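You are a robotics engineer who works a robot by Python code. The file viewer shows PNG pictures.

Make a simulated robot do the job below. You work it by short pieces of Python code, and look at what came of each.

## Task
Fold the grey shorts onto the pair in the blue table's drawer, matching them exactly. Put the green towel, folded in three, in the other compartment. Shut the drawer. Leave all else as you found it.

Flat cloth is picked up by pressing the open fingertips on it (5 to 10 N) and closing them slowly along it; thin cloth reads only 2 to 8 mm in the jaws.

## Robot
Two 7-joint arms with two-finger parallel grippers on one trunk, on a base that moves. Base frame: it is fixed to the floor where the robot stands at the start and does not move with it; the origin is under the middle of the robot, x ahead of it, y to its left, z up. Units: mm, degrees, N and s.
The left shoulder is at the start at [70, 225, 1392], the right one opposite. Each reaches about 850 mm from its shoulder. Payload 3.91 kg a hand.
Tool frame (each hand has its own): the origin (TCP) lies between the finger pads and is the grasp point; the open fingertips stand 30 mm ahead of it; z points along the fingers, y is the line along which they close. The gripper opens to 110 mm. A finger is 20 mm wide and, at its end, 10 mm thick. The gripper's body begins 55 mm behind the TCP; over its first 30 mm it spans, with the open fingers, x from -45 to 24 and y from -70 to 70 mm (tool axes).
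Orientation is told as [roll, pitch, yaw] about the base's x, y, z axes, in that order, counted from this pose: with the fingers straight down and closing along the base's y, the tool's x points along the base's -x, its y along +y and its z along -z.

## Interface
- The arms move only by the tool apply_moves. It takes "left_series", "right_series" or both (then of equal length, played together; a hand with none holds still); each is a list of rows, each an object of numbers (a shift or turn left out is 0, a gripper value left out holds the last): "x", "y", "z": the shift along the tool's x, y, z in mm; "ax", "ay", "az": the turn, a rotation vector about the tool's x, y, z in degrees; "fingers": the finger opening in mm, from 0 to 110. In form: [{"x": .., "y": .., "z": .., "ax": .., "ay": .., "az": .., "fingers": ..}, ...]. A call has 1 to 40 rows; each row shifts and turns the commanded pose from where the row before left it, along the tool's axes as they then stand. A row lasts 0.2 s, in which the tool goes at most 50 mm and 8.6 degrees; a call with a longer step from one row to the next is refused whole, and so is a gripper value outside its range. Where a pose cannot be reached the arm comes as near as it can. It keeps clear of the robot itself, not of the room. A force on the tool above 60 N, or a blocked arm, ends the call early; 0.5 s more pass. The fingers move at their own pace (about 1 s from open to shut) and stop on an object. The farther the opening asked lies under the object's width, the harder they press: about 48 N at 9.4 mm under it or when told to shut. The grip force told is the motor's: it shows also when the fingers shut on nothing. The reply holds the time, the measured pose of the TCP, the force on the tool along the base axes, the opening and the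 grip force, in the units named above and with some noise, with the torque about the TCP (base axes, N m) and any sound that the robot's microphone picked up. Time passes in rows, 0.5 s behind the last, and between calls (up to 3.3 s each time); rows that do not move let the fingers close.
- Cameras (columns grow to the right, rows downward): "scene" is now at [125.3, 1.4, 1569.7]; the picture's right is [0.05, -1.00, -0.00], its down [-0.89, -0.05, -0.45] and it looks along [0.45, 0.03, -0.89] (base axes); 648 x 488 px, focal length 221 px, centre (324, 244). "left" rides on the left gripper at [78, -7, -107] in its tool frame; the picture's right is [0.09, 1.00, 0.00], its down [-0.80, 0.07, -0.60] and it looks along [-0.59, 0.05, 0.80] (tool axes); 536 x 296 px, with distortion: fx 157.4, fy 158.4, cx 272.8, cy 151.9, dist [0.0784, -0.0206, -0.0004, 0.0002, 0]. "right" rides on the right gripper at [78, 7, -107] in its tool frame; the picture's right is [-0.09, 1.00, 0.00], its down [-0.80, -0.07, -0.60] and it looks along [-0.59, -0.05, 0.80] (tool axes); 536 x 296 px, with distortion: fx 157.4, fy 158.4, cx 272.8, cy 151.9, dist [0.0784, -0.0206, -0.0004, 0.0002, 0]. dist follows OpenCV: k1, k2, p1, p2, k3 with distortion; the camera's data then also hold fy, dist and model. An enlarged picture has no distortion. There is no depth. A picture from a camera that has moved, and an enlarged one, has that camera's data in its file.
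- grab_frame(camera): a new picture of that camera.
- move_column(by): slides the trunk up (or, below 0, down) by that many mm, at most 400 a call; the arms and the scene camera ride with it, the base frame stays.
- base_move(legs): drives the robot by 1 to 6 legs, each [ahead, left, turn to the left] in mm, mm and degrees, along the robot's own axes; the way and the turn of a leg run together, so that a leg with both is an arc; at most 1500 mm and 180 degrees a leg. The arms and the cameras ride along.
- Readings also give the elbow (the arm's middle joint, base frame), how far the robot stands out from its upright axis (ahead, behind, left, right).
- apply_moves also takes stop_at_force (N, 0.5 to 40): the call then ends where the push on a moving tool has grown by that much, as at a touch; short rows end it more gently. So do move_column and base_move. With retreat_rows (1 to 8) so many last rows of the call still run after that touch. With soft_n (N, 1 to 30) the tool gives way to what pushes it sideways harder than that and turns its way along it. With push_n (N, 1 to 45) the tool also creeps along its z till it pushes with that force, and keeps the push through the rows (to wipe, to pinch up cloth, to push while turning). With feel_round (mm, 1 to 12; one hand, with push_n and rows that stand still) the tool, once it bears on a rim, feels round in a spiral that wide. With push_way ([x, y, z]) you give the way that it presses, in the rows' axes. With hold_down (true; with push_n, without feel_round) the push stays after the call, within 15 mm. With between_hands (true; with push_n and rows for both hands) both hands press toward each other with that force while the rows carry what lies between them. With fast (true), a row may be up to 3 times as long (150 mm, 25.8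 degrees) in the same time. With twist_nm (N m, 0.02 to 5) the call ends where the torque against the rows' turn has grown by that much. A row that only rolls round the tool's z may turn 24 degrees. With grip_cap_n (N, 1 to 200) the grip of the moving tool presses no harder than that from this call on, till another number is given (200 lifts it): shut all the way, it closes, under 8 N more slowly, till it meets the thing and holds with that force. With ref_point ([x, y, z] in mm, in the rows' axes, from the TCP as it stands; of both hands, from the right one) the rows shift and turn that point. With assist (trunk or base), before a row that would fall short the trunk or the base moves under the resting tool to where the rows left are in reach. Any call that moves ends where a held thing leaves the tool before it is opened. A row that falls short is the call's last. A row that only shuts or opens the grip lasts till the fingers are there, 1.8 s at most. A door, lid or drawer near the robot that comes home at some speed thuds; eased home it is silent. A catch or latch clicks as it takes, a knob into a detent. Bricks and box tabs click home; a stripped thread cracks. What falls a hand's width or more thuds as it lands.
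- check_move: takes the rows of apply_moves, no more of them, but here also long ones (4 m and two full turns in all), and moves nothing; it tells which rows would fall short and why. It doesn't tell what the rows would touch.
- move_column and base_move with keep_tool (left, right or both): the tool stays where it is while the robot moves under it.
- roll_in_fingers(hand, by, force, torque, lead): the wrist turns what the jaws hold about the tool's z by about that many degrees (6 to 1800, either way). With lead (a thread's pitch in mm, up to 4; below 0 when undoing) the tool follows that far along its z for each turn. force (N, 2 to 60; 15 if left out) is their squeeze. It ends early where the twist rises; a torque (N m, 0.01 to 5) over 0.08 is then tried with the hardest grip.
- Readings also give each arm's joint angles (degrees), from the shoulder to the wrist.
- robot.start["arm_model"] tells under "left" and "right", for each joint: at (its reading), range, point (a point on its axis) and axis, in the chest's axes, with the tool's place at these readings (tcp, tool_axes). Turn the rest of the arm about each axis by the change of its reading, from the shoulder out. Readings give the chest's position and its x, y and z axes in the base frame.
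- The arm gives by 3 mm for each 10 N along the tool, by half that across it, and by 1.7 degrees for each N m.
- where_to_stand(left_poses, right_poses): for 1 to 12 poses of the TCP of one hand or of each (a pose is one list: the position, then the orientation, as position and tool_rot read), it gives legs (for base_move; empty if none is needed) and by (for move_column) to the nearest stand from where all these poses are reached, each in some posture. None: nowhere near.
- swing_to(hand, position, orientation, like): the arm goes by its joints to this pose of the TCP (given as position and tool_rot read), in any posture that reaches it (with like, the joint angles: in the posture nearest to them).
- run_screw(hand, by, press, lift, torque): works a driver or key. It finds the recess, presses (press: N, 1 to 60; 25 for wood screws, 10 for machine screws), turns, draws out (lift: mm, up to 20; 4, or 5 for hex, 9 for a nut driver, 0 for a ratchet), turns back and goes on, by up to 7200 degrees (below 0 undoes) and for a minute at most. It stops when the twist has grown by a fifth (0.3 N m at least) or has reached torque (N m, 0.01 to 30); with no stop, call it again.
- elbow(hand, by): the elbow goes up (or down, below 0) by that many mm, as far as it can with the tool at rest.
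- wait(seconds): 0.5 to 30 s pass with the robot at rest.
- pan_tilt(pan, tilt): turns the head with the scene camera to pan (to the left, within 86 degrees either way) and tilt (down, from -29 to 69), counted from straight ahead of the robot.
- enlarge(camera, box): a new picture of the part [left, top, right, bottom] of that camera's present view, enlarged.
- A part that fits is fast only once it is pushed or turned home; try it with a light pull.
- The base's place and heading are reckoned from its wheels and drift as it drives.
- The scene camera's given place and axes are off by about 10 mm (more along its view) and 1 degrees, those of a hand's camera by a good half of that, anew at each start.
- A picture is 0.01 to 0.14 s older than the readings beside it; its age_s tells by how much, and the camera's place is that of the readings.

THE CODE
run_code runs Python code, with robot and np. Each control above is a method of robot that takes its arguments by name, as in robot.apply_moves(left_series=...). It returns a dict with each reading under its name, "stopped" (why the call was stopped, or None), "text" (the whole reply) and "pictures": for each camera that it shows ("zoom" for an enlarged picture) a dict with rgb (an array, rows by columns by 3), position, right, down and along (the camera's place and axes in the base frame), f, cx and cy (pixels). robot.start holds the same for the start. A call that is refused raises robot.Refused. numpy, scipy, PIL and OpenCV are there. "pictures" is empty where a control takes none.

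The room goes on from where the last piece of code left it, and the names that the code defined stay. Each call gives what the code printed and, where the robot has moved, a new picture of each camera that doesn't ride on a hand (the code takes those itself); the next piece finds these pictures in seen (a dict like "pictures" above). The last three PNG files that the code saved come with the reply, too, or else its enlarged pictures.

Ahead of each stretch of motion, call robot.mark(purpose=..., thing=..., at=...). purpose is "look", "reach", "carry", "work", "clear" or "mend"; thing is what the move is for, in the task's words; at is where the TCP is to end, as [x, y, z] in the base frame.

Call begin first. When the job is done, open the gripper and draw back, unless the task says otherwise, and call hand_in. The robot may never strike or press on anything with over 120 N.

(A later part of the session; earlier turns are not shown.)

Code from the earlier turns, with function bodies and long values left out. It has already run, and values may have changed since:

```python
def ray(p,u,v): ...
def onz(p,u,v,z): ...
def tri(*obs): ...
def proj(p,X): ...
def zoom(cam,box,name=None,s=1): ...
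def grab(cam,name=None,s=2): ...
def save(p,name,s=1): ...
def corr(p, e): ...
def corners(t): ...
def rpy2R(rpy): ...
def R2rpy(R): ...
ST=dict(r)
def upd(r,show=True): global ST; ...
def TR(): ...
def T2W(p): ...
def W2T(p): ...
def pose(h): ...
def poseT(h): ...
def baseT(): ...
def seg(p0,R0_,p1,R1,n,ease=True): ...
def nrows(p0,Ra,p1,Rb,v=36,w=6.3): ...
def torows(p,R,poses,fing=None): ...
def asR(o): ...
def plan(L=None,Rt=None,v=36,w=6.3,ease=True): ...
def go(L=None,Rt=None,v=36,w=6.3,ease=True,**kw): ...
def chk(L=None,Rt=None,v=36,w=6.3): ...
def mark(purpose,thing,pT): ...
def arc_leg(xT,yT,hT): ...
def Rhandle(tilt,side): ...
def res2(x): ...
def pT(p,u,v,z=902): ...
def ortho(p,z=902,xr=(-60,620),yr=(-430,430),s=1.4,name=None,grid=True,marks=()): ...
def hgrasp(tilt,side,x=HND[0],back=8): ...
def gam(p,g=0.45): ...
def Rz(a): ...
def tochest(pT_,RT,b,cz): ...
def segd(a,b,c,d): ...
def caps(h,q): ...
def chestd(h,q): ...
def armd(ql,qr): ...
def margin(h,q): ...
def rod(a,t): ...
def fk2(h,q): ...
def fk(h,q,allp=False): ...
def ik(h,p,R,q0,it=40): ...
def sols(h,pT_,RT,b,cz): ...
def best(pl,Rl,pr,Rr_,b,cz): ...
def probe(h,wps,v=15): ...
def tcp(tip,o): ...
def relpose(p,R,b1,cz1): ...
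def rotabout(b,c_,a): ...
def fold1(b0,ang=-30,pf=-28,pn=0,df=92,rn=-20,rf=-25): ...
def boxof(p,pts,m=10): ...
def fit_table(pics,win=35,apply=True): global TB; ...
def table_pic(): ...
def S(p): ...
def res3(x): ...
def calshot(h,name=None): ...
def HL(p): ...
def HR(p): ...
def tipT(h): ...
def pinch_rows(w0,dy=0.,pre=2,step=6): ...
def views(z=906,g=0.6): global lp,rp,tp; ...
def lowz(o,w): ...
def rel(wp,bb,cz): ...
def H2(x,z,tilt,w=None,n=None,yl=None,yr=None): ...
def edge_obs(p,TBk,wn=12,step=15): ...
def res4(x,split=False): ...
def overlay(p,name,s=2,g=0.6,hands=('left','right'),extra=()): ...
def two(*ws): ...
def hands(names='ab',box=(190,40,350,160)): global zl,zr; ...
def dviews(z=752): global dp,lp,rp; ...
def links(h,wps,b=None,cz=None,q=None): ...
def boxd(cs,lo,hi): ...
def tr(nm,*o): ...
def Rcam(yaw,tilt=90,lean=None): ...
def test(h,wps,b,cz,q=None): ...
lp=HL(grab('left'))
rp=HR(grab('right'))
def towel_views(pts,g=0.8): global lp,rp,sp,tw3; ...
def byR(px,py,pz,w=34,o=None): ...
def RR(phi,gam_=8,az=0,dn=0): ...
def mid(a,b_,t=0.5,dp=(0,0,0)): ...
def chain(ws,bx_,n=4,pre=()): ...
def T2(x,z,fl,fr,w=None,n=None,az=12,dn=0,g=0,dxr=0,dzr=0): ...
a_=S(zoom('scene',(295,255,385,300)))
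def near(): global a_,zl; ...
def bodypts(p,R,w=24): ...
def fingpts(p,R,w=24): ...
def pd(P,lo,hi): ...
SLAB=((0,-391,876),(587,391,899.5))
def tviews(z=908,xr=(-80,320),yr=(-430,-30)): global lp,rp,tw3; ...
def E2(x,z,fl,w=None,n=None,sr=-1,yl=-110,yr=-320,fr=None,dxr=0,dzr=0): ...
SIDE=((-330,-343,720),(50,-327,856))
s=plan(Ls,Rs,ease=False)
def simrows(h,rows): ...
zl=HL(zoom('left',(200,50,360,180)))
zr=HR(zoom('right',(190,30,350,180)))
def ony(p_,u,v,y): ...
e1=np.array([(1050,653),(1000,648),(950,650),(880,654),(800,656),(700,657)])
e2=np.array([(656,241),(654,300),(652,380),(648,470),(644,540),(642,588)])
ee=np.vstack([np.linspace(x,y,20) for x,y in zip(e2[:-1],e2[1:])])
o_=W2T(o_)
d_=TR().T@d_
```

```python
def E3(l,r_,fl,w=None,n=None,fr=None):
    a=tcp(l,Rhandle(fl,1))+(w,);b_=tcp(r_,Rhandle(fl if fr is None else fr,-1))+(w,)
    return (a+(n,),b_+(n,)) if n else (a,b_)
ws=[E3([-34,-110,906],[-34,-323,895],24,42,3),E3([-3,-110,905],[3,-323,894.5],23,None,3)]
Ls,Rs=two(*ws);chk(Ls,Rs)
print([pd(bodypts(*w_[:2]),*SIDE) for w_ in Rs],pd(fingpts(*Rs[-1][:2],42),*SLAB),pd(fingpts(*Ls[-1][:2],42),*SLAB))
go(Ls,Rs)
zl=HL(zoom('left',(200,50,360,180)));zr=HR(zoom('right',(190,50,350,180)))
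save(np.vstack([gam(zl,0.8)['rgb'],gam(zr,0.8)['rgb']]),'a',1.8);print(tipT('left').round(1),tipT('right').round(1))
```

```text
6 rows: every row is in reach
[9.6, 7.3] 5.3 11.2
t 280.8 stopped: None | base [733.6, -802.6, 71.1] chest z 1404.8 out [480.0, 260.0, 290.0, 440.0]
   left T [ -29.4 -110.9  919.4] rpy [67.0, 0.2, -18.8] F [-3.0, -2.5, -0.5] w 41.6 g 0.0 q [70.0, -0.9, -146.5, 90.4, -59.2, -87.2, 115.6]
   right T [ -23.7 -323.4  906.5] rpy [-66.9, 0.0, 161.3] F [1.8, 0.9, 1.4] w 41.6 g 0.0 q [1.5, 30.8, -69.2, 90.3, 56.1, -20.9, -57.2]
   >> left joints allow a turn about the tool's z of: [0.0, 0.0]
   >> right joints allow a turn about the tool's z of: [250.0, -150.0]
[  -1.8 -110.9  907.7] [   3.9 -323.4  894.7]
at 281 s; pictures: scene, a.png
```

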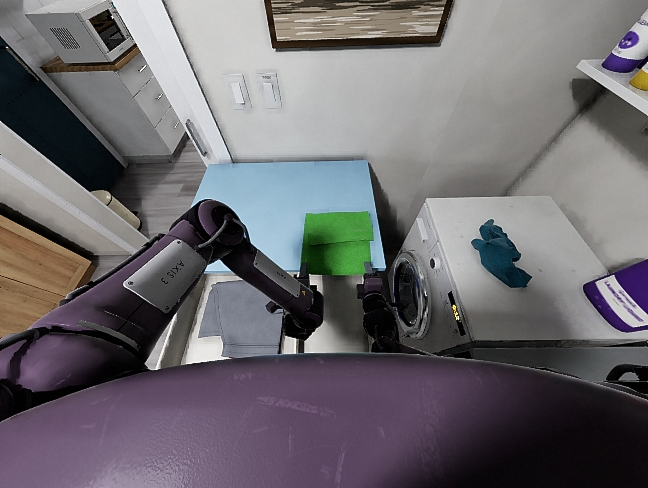

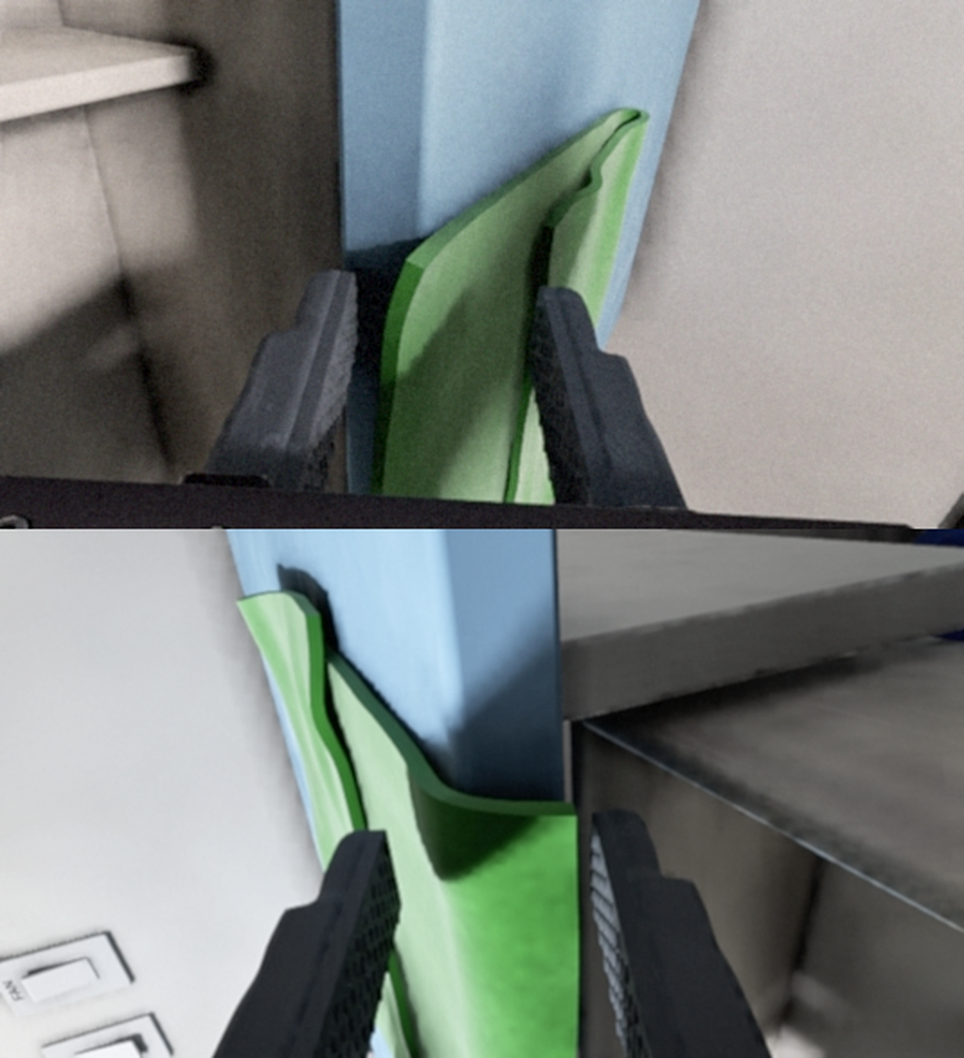

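```python
ws=[E3([-3,-110.5,906],[-5.5,-323,911.5],23,None,3),E3([-3,-110.5,905.5],[-4,-323,907.5],23,22,1),E3([-3,-110.5,905],[-3,-323,904],23,0,2),E3([-3,-110.5,905],[-3,-323,904],23,None,2)]
go(*two(*ws),ease=False)
zl=HL(zoom('left',(200,50,360,180)));zr=HR(zoom('right',(190,50,350,180)))
save(np.vstack([gam(zl,0.8)['rgb'],gam(zr,0.8)['rgb']]),'z',1.8)
tviews();save(np.vstack([gam(zl,0.8)['rgb'],gam(zr,0.8)['rgb']]),'c',1.8)
```

```text
t 282.2 stopped: None | base [733.6, -802.6, 71.1] chest z 1404.8 out [480.0, 260.0, 290.0, 440.0]
   left T [ -28.2 -111.4  918.4] rpy [67.0, 0.2, -18.8] F [-2.2, -2.8, -0.9] w 41.6 g 0.0 q [70.1, -1.3, -146.8, 90.0, -58.9, -86.8, 115.7]
   right T [ -27.5 -323.2  911.7] rpy [-66.9, 0.0, 161.3] F [1.9, 2.3, 1.8] w 41.6 g 0.0 q [1.1, 31.4, -69.3, 91.9, 56.8, -21.4, -58.1]
   >> left hand out of reach, approached as far as the arm can: row 1 (row 1: joint 3 at its end (1 is at the shoulder); short by 3.0 mm and 0.0 degrees)
   >> left joints allow a turn about the tool's z of: [290.0, -60.0]
   >> right joints allow a turn about the tool's z of: [260.0, -130.0]
tips [  -0.6 -111.3  906.7] [   0.1 -323.2  899.9]
at 282 s; pictures: scene, a.png, b.png, c.png
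```

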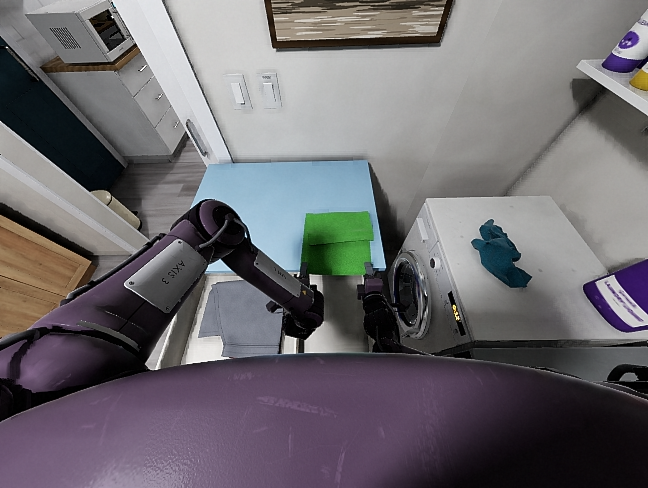

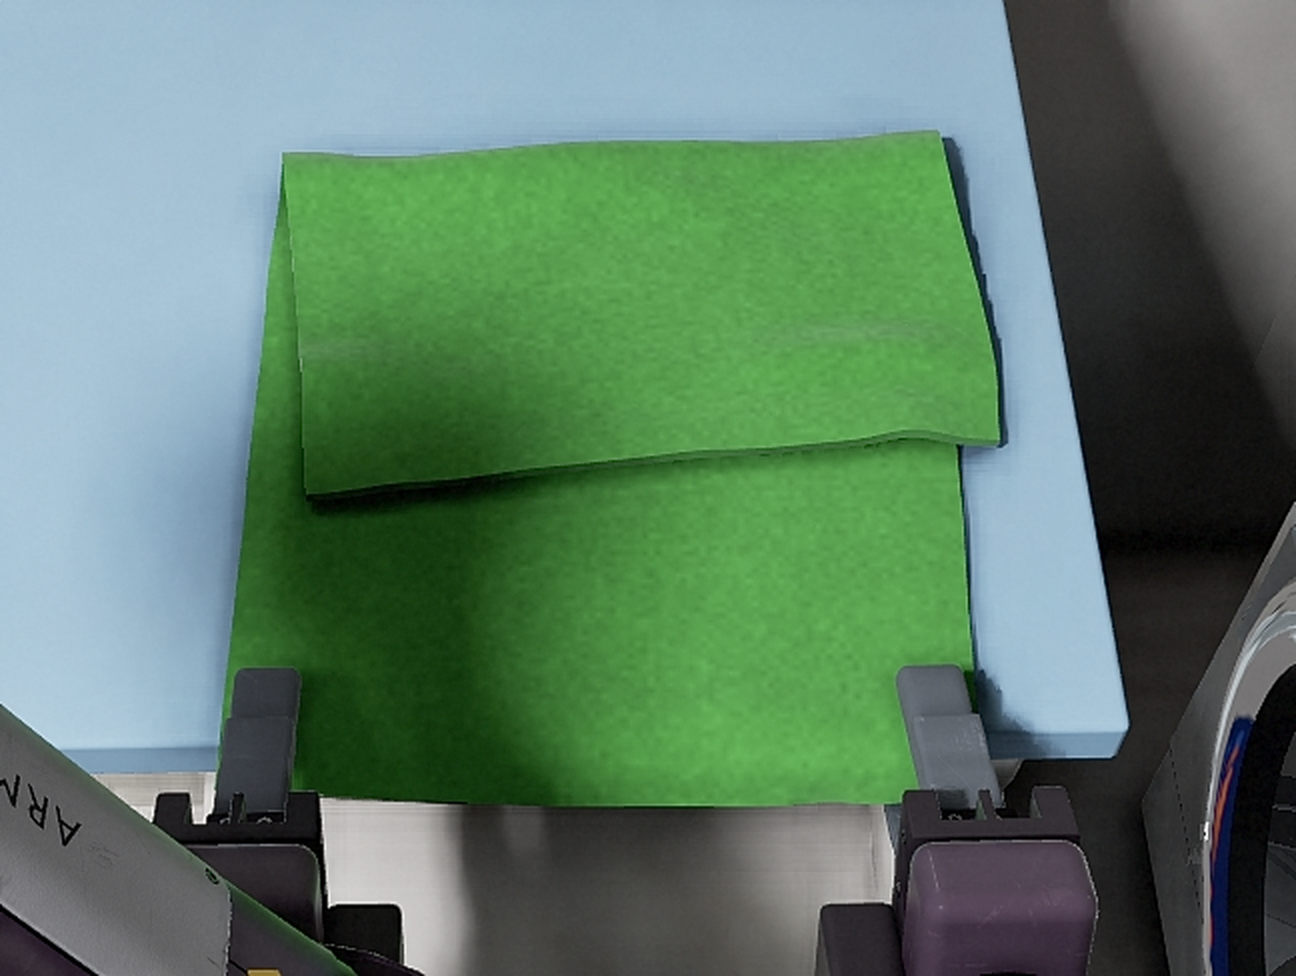

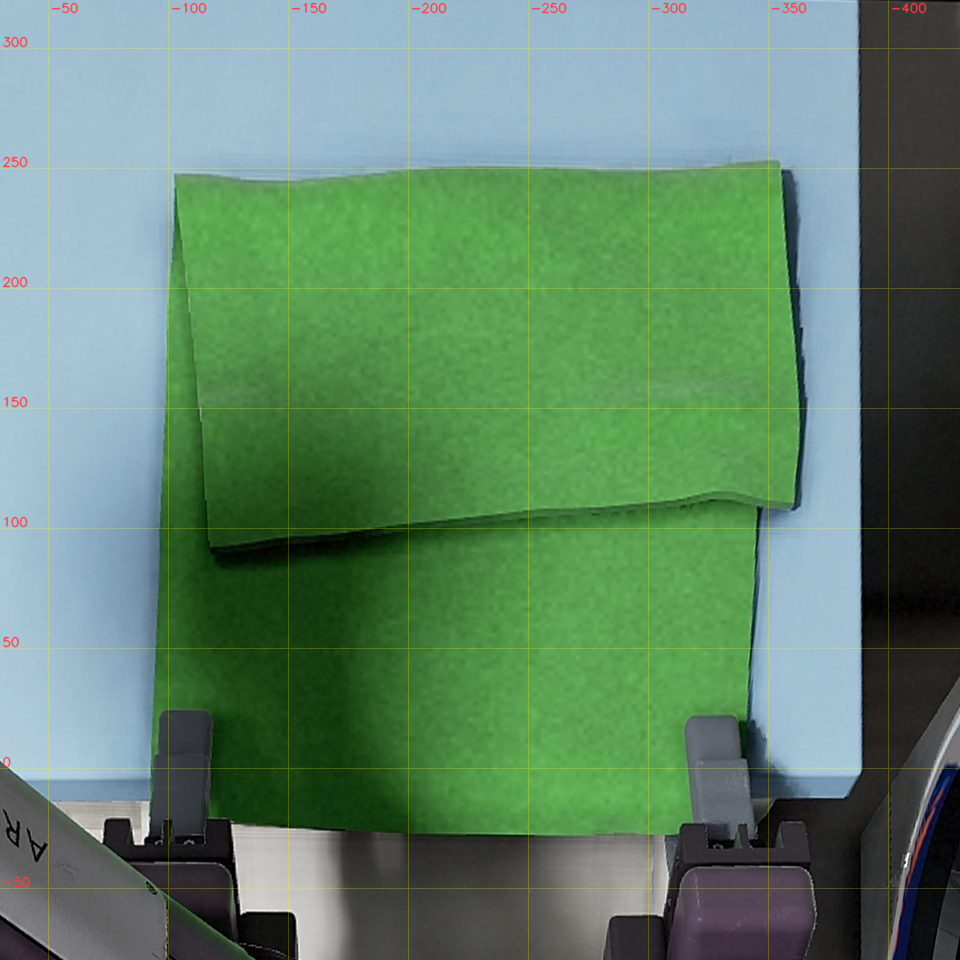

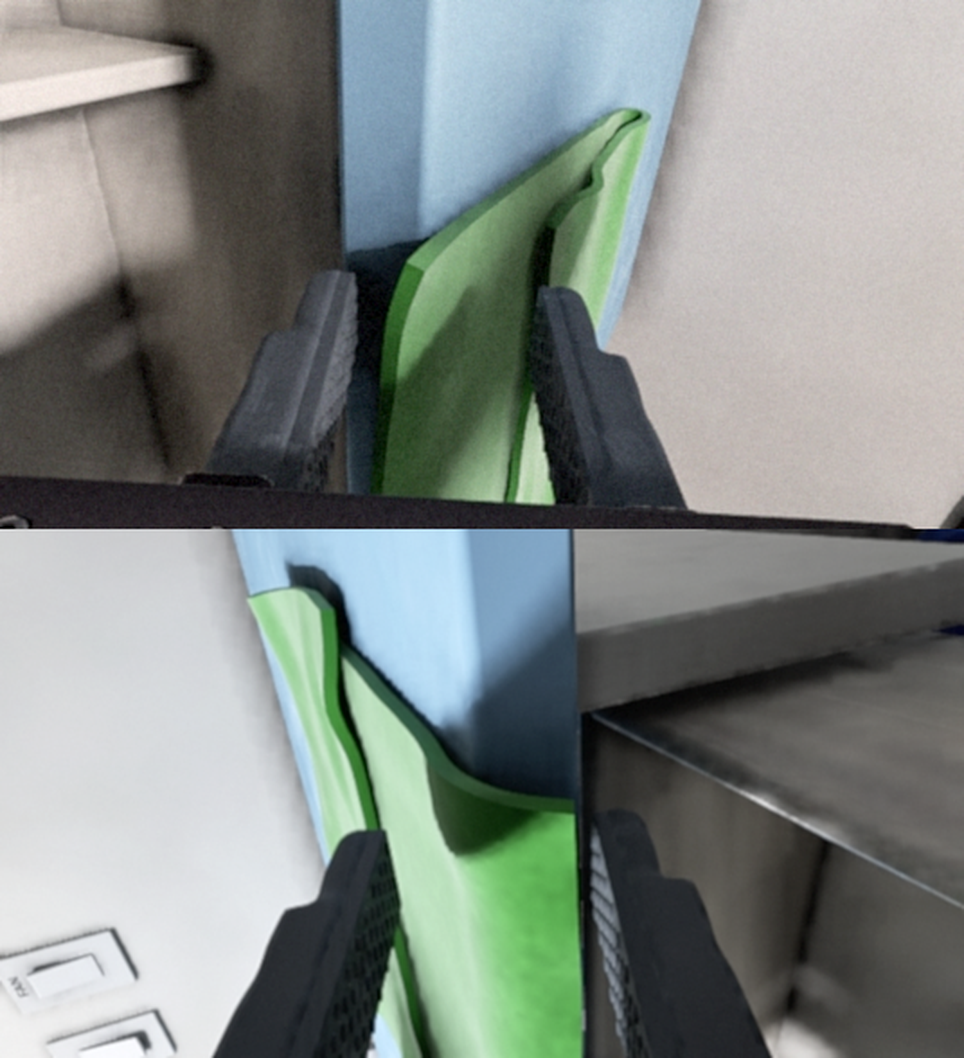

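```python
print(W2T(ST['left_elbow']).round(),W2T(ST['right_elbow']).round())
upd(robot.elbow(hand='left',by=-90))
print(W2T(ST['left_elbow']).round(),tipT('left').round(1))
ws=[E3([-3,-110.5,906],[-6,-323,911.5],23,None,3),E3([-3,-110.5,905.5],[-4,-323,907.5],23,22,1),E3([-3,-110.5,905],[-3,-323,904],23,0,2),E3([-3,-110.5,905],[-3,-323,904],23,None,2)]
F2=[E3([8,-111,944],[6,-323,944],34,None,3),E3([36,-112,980],[33,-324,980],48,None,2),E3([72,-113,999],[67,-325,999],60,None,2),E3([108,-114,1002],[102,-326,1002],69,None,2),E3([152,-115,988],[144,-327,988],76,None,2),E3([188,-116,958],[179,-328,958],79,None,2),E3([208,-116,931],[199,-328,931],80,None,2)]
print(robot.check_move(**plan(*two(*ws,*F2),ease=False))['text'])
```

```text
[-117.   13. 1287.] [-382. -560. 1139.]
t 282.7 stopped: None | base [733.6, -802.6, 71.1] chest z 1404.8 out [480.0, 260.0, 290.0, 440.0]
   left T [ -28.  -111.9  918.8] rpy [67.0, 0.2, -18.8] F [-1.6, -2.6, -0.9] w 41.6 g 0.0 q [70.1, -1.3, -146.7, 90.1, -59.0, -86.7, 115.6]
   right T [ -27.5 -323.1  911.7] rpy [-66.9, 0.0, 161.3] F [2.0, 2.2, 1.8] w 41.6 g 0.0 q [1.1, 31.4, -69.3, 91.9, 56.8, -21.4, -58.1]
   >> left hand out of reach, approached as far as the arm can: row 1
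[-117.   13. 1287.] [  -0.4 -111.9  907.1]
every row is in reach
at 283 s; pictures: scene
```

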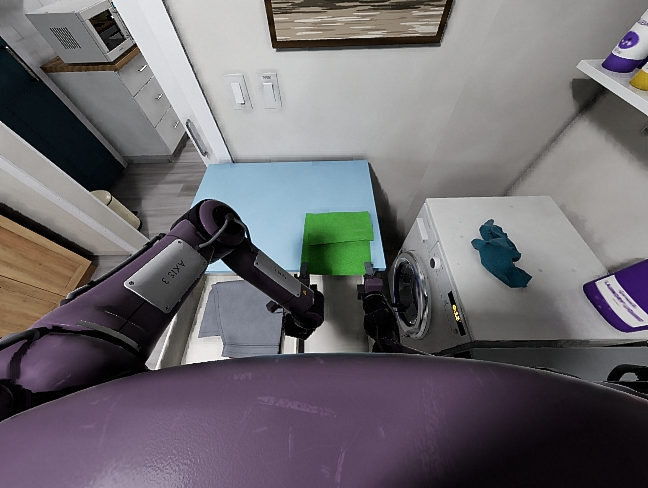

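```python
ws=[E3([-2,-111,906],[-6,-323,911.5],32,None,3,fr=23),E3([-2,-111,905.5],[-4,-323,907.5],32,22,1,fr=23),E3([-2,-111,905],[-3,-323,904],32,0,2,fr=23),E3([-2,-111,905],[-3,-323,904],32,None,2,fr=23)]
print(robot.check_move(**plan(*two(*ws),ease=False))['text'])
test('left',[w_[0] for w_ in ws[:1]],baseT(),1404.8)
go(*two(*ws),ease=False)
zl=HL(zoom('left',(200,50,360,180)));zr=HR(zoom('right',(190,50,350,180)))
tviews();save(np.vstack([gam(zl,0.8)['rgb'],gam(zr,0.8)['rgb']]),'c',1.8)
```

```text
every row is in reach
   left [  -2. -111.  906.] [  78.    6. -143.   99.  -29.  -77.   85.] e 28.0 m 4 chest 109
t 284.6 stopped: None | base [733.6, -802.6, 71.1] chest z 1404.2 out [470.0, 260.0, 290.0, 440.0]
   left T [ -27.4 -111.8  922.7] rpy [60.3, 0.0, -18.2] F [-2.4, -1.7, -1.0] w 2.7 g 48.6 q [76.0, 2.5, -146.2, 96.9, -44.2, -80.0, 100.8]
   right T [ -31.  -323.3  916.1] rpy [-67.1, 0.0, 161.3] F [1.6, 0.7, 3.4] w 2.7 g 48.1 q [0.6, 32.0, -69.4, 93.3, 57.5, -21.4, -58.8]
   >> left joints allow a turn about the tool's z of: [0.0, 0.0]
   >> right joints allow a turn about the tool's z of: [260.0, -130.0]
tips [  -1.4 -111.6  907.8] [  -3.4 -323.2  904.4]
at 285 s; pictures: scene, a.png, b.png, c.png
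```

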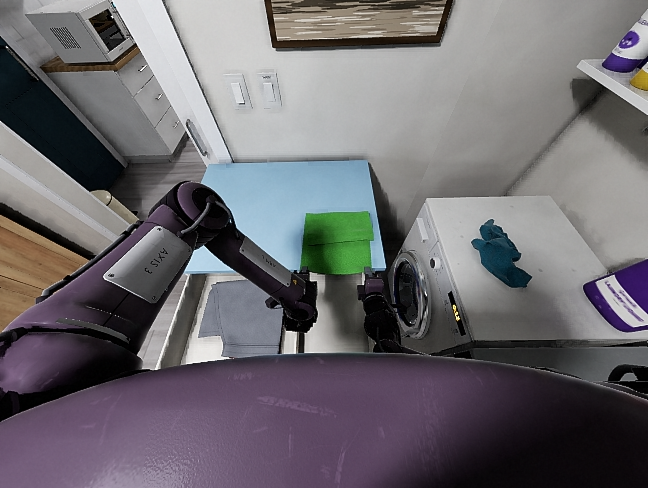

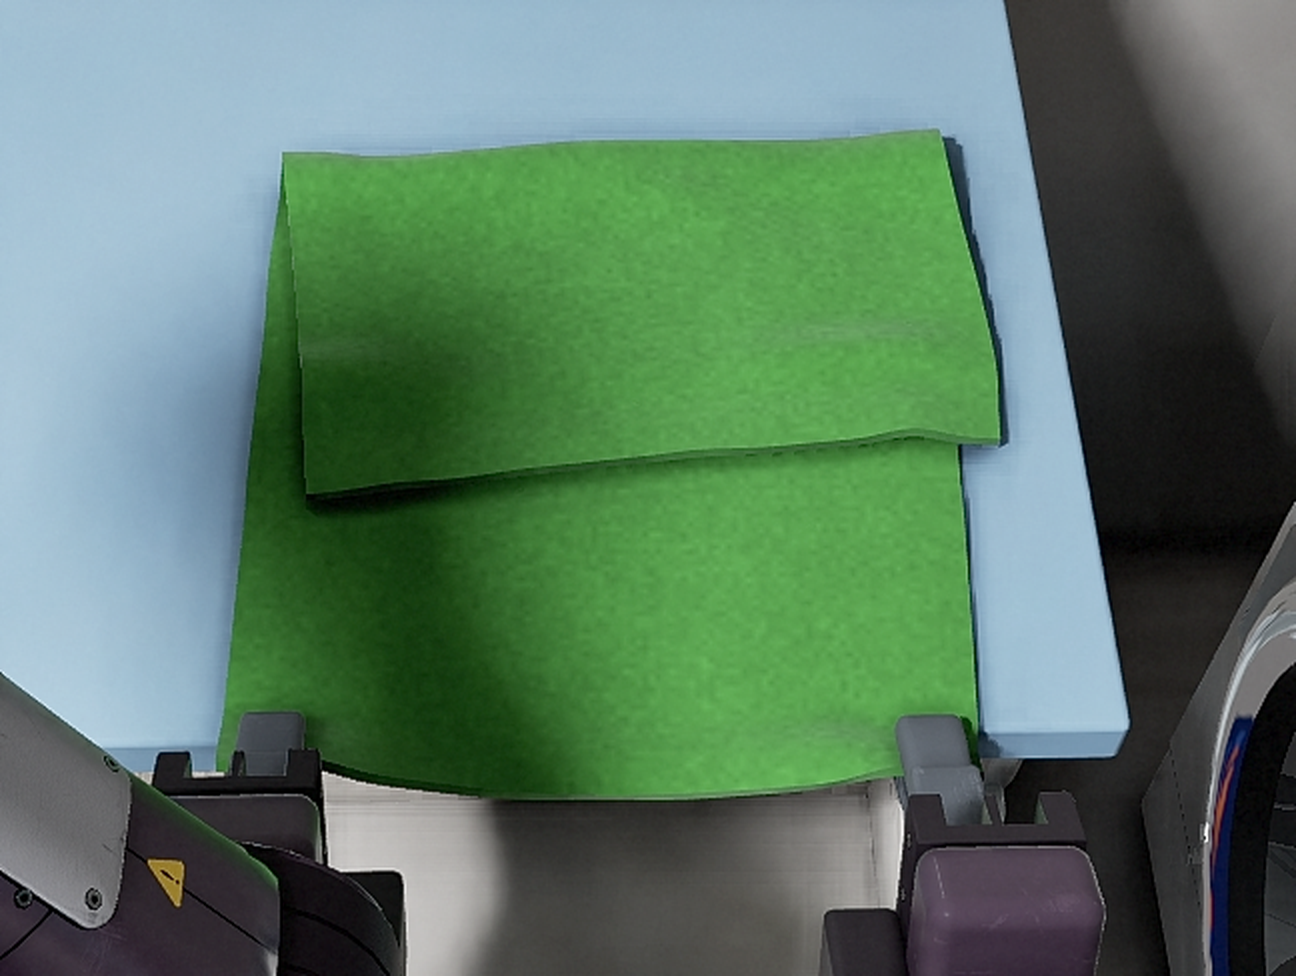

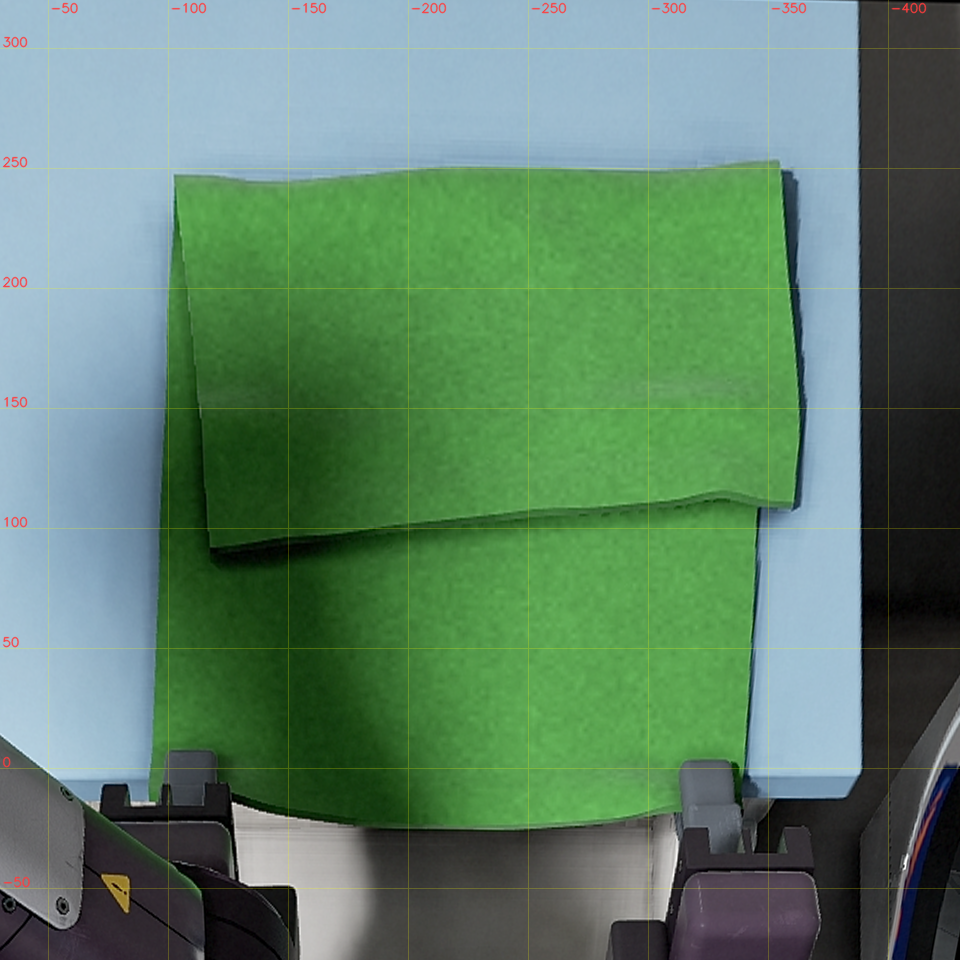

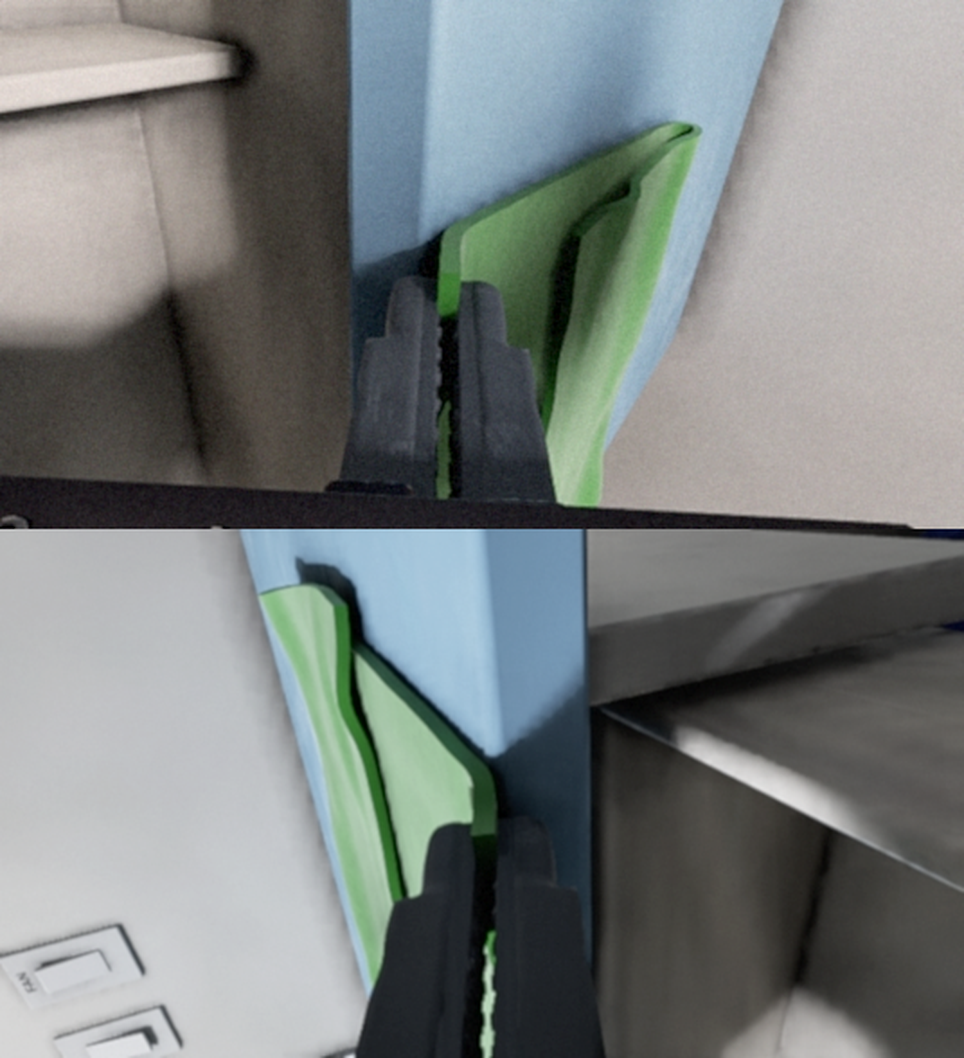

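```python
F2=[E3([10,-111.5,945],[7,-323,944],44,None,3,fr=36),E3([37,-112,980],[33,-324,980],56,None,2,fr=50),E3([72,-113,999],[67,-325,999],66,None,2,fr=62),E3([108,-114,1002],[102,-326,1002],73,None,2,fr=71),E3([152,-115,988],[144,-327,988],78,None,2),E3([188,-116,958],[179,-328,958],80,None,2),E3([207,-116,931],[198,-328,931],81,None,3)]
print(robot.check_move(**plan(*two(*F2),ease=False))['text'])
test('left',[w_[0] for w_ in F2],baseT(),1404.8)
```

```text
every row is in reach
   left [  10. -112.  945.] [  91.    7. -143.  106.  -43.  -58.   97.] e 0.3 m 4 chest 121
   left [  37. -112.  980.] [ 103.    9. -142.  107.  -40.  -34.   92.] e 0.0 m 5 chest 170
   left [  72. -113.  999.] [ 107.   10. -139.   98.  -40.  -13.   85.] e 0.0 m 8 chest 186
   left [ 108. -114. 1002.] [ 105.    8. -139.   85.  -41.    2.   79.] e 0.2 m 8 chest 186
   left [ 152. -115.  988.] [  99.    3. -140.   67.  -41.   15.   72.] e 0.0 m 7 chest 180
   left [ 188. -116.  958.] [  89.   -4. -143.   45.  -42.   25.   66.] e 0.1 m 4 chest 170
   left [ 207. -116.  931.] [  74.  -14. -143.   13.  -46.   36.   55.] e 16.6 m 4 chest 141
at 285 s; pictures: scene
```

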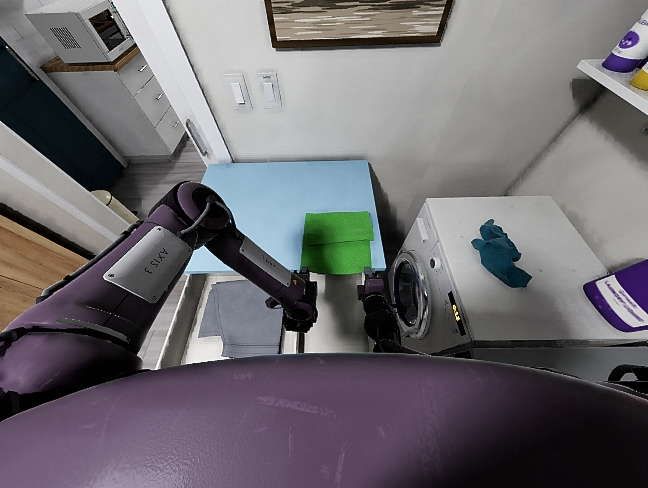

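```python
F2=[E3([10,-111.5,945],[7,-323,944],44,None,3,fr=36),E3([37,-112,980],[33,-324,980],56,None,2,fr=50),E3([72,-113,999],[67,-325,999],65,None,2,fr=62),E3([108,-114,1002],[102,-326,1002],71,None,2,fr=71),E3([152,-115,988],[144,-327,988],75,None,2,fr=77),E3([188,-116,958],[179,-328,958],76,None,2,fr=79),E3([207,-116,932],[198,-328,932],76,None,3,fr=79)]
print(robot.check_move(**plan(*two(*F2,E3([235,-116,940],[226,-328,940],72,None,3,fr=76)),ease=False))['text'])
mark('work','green towel (fold the last third)',F2[-1][1][0])
go(*two(*F2),ease=False)
zl=HL(zoom('left',(170,40,380,180)));zr=HR(zoom('right',(170,40,380,180)))
tviews(z=915);save(np.vstack([gam(zl,0.8)['rgb'],gam(zr,0.8)['rgb']]),'c',1.8)
```

```text
every row is in reach
t 288.9 stopped: None | base [733.6, -802.6, 71.1] chest z 1404.9 out [700.0, 260.0, 290.0, 280.0]
   left T [ 199.1 -115.8  959.5] rpy [14.3, -0.2, -19.2] F [0.5, -1.0, -0.8] w 2.7 g 47.9 q [79.4, -0.4, -121.4, 36.3, -51.1, 7.4, 46.1]
   right T [ 192.7 -328.5  961.1] rpy [-11.1, 0.1, 161.2] F [1.0, 0.2, 0.6] w 2.7 g 47.6 q [36.7, -2.0, -11.1, 52.9, -13.3, -77.8, -66.2]
   >> left joints allow a turn about the tool's z of: [240.0, -270.0]
   >> right joints allow a turn about the tool's z of: [110.0, -230.0]
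tips [ 206.5 -115.9  930.4] [ 198.4 -328.5  931.7]
at 289 s; pictures: scene, a.png, b.png, c.png
```

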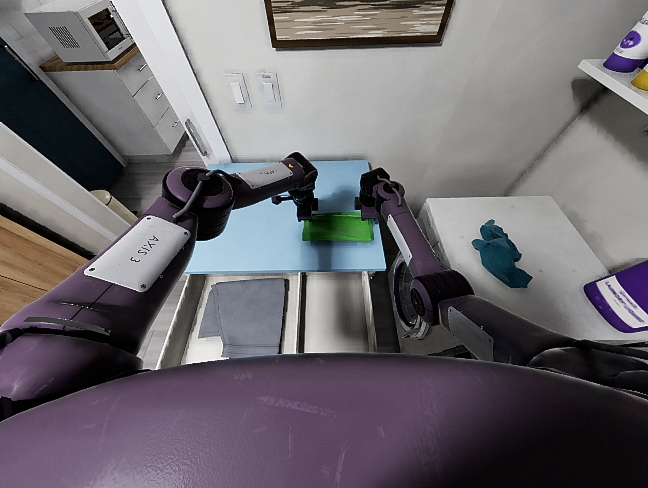

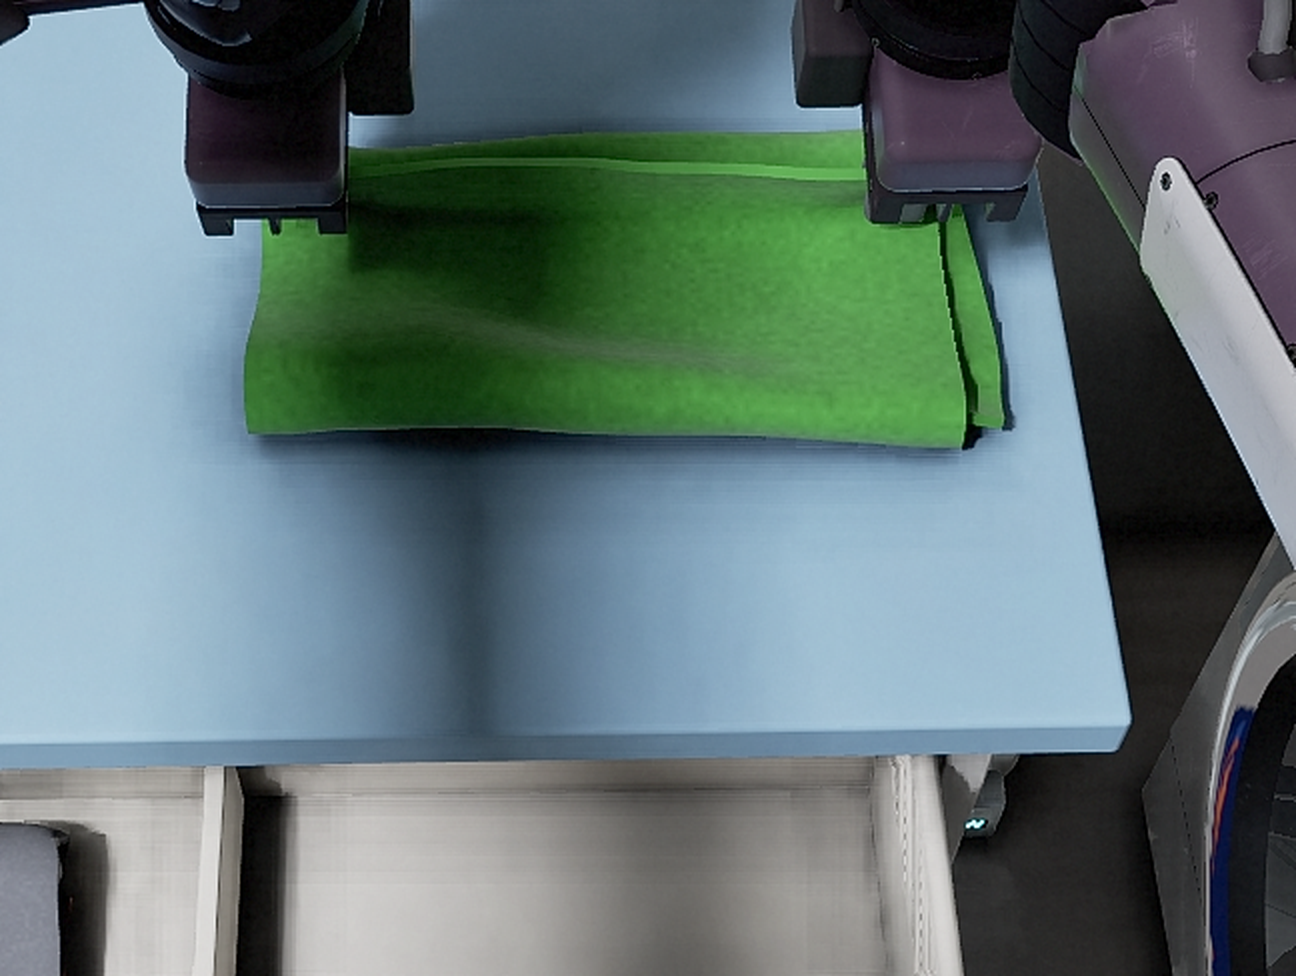

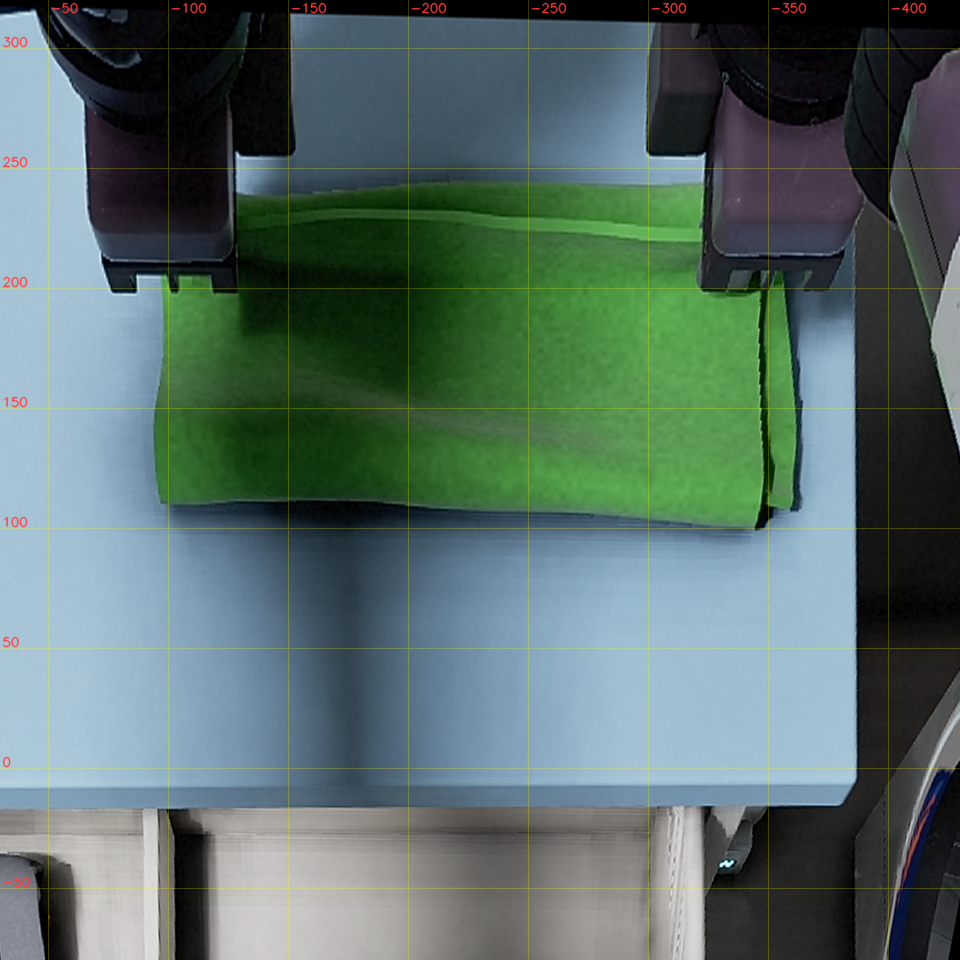

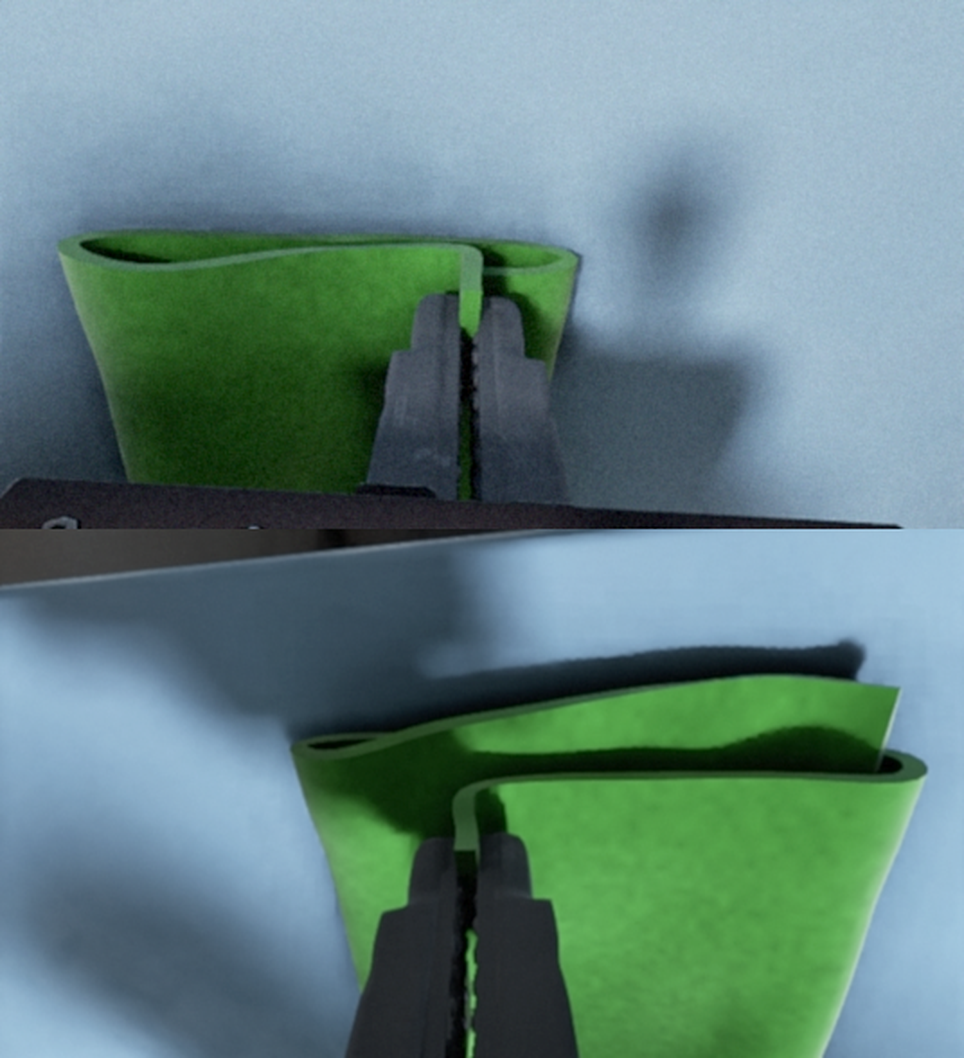

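```python
ws=[E3([208,-116,934],[200,-328,935],76,46,4,fr=79),E3([232,-116,942],[224,-328,942],72,None,3,fr=76),E3([225,-118,990],[217,-328,990],74,None,2,fr=76)]
print(robot.check_move(**plan(*two(*ws),ease=False))['text'])
mark('clear','green towel',ws[-1][1][0])
go(*two(*ws),ease=False)
zl=HL(zoom('left',(150,10,400,180)));zr=HR(zoom('right',(150,10,400,180)))
tviews(z=915);save(np.vstack([gam(zl,0.8)['rgb'],gam(zr,0.8)['rgb']]),'c',1.8)
```

```text
every row is in reach
t 292.0 stopped: None | base [733.6, -802.6, 71.1] chest z 1405.9 out [720.0, 260.0, 290.0, 280.0]
   left T [ 216.7 -118.7 1019. ] rpy [15.7, 0.2, -18.8] F [-0.1, -0.1, -2.0] w 46.4 g 0.0 q [86.4, 0.7, -121.1, 40.6, -54.7, 8.6, 48.3]
   right T [ 209.7 -327.8 1019.3] rpy [-13.7, 0.1, 161.2] F [0.0, -0.7, 0.8] w 45.8 g 0.1 q [38.7, -2.4, -9.6, 58.5, -14.9, -83.1, -65.5]
   >> left joints allow a turn about the tool's z of: [240.0, -270.0]
   >> right joints allow a turn about the tool's z of: [140.0, -230.0]
tips [ 224.8 -118.6  990.1] [ 216.8 -327.8  990.2]
at 292 s; pictures: scene, a.png, b.png, c.png
```

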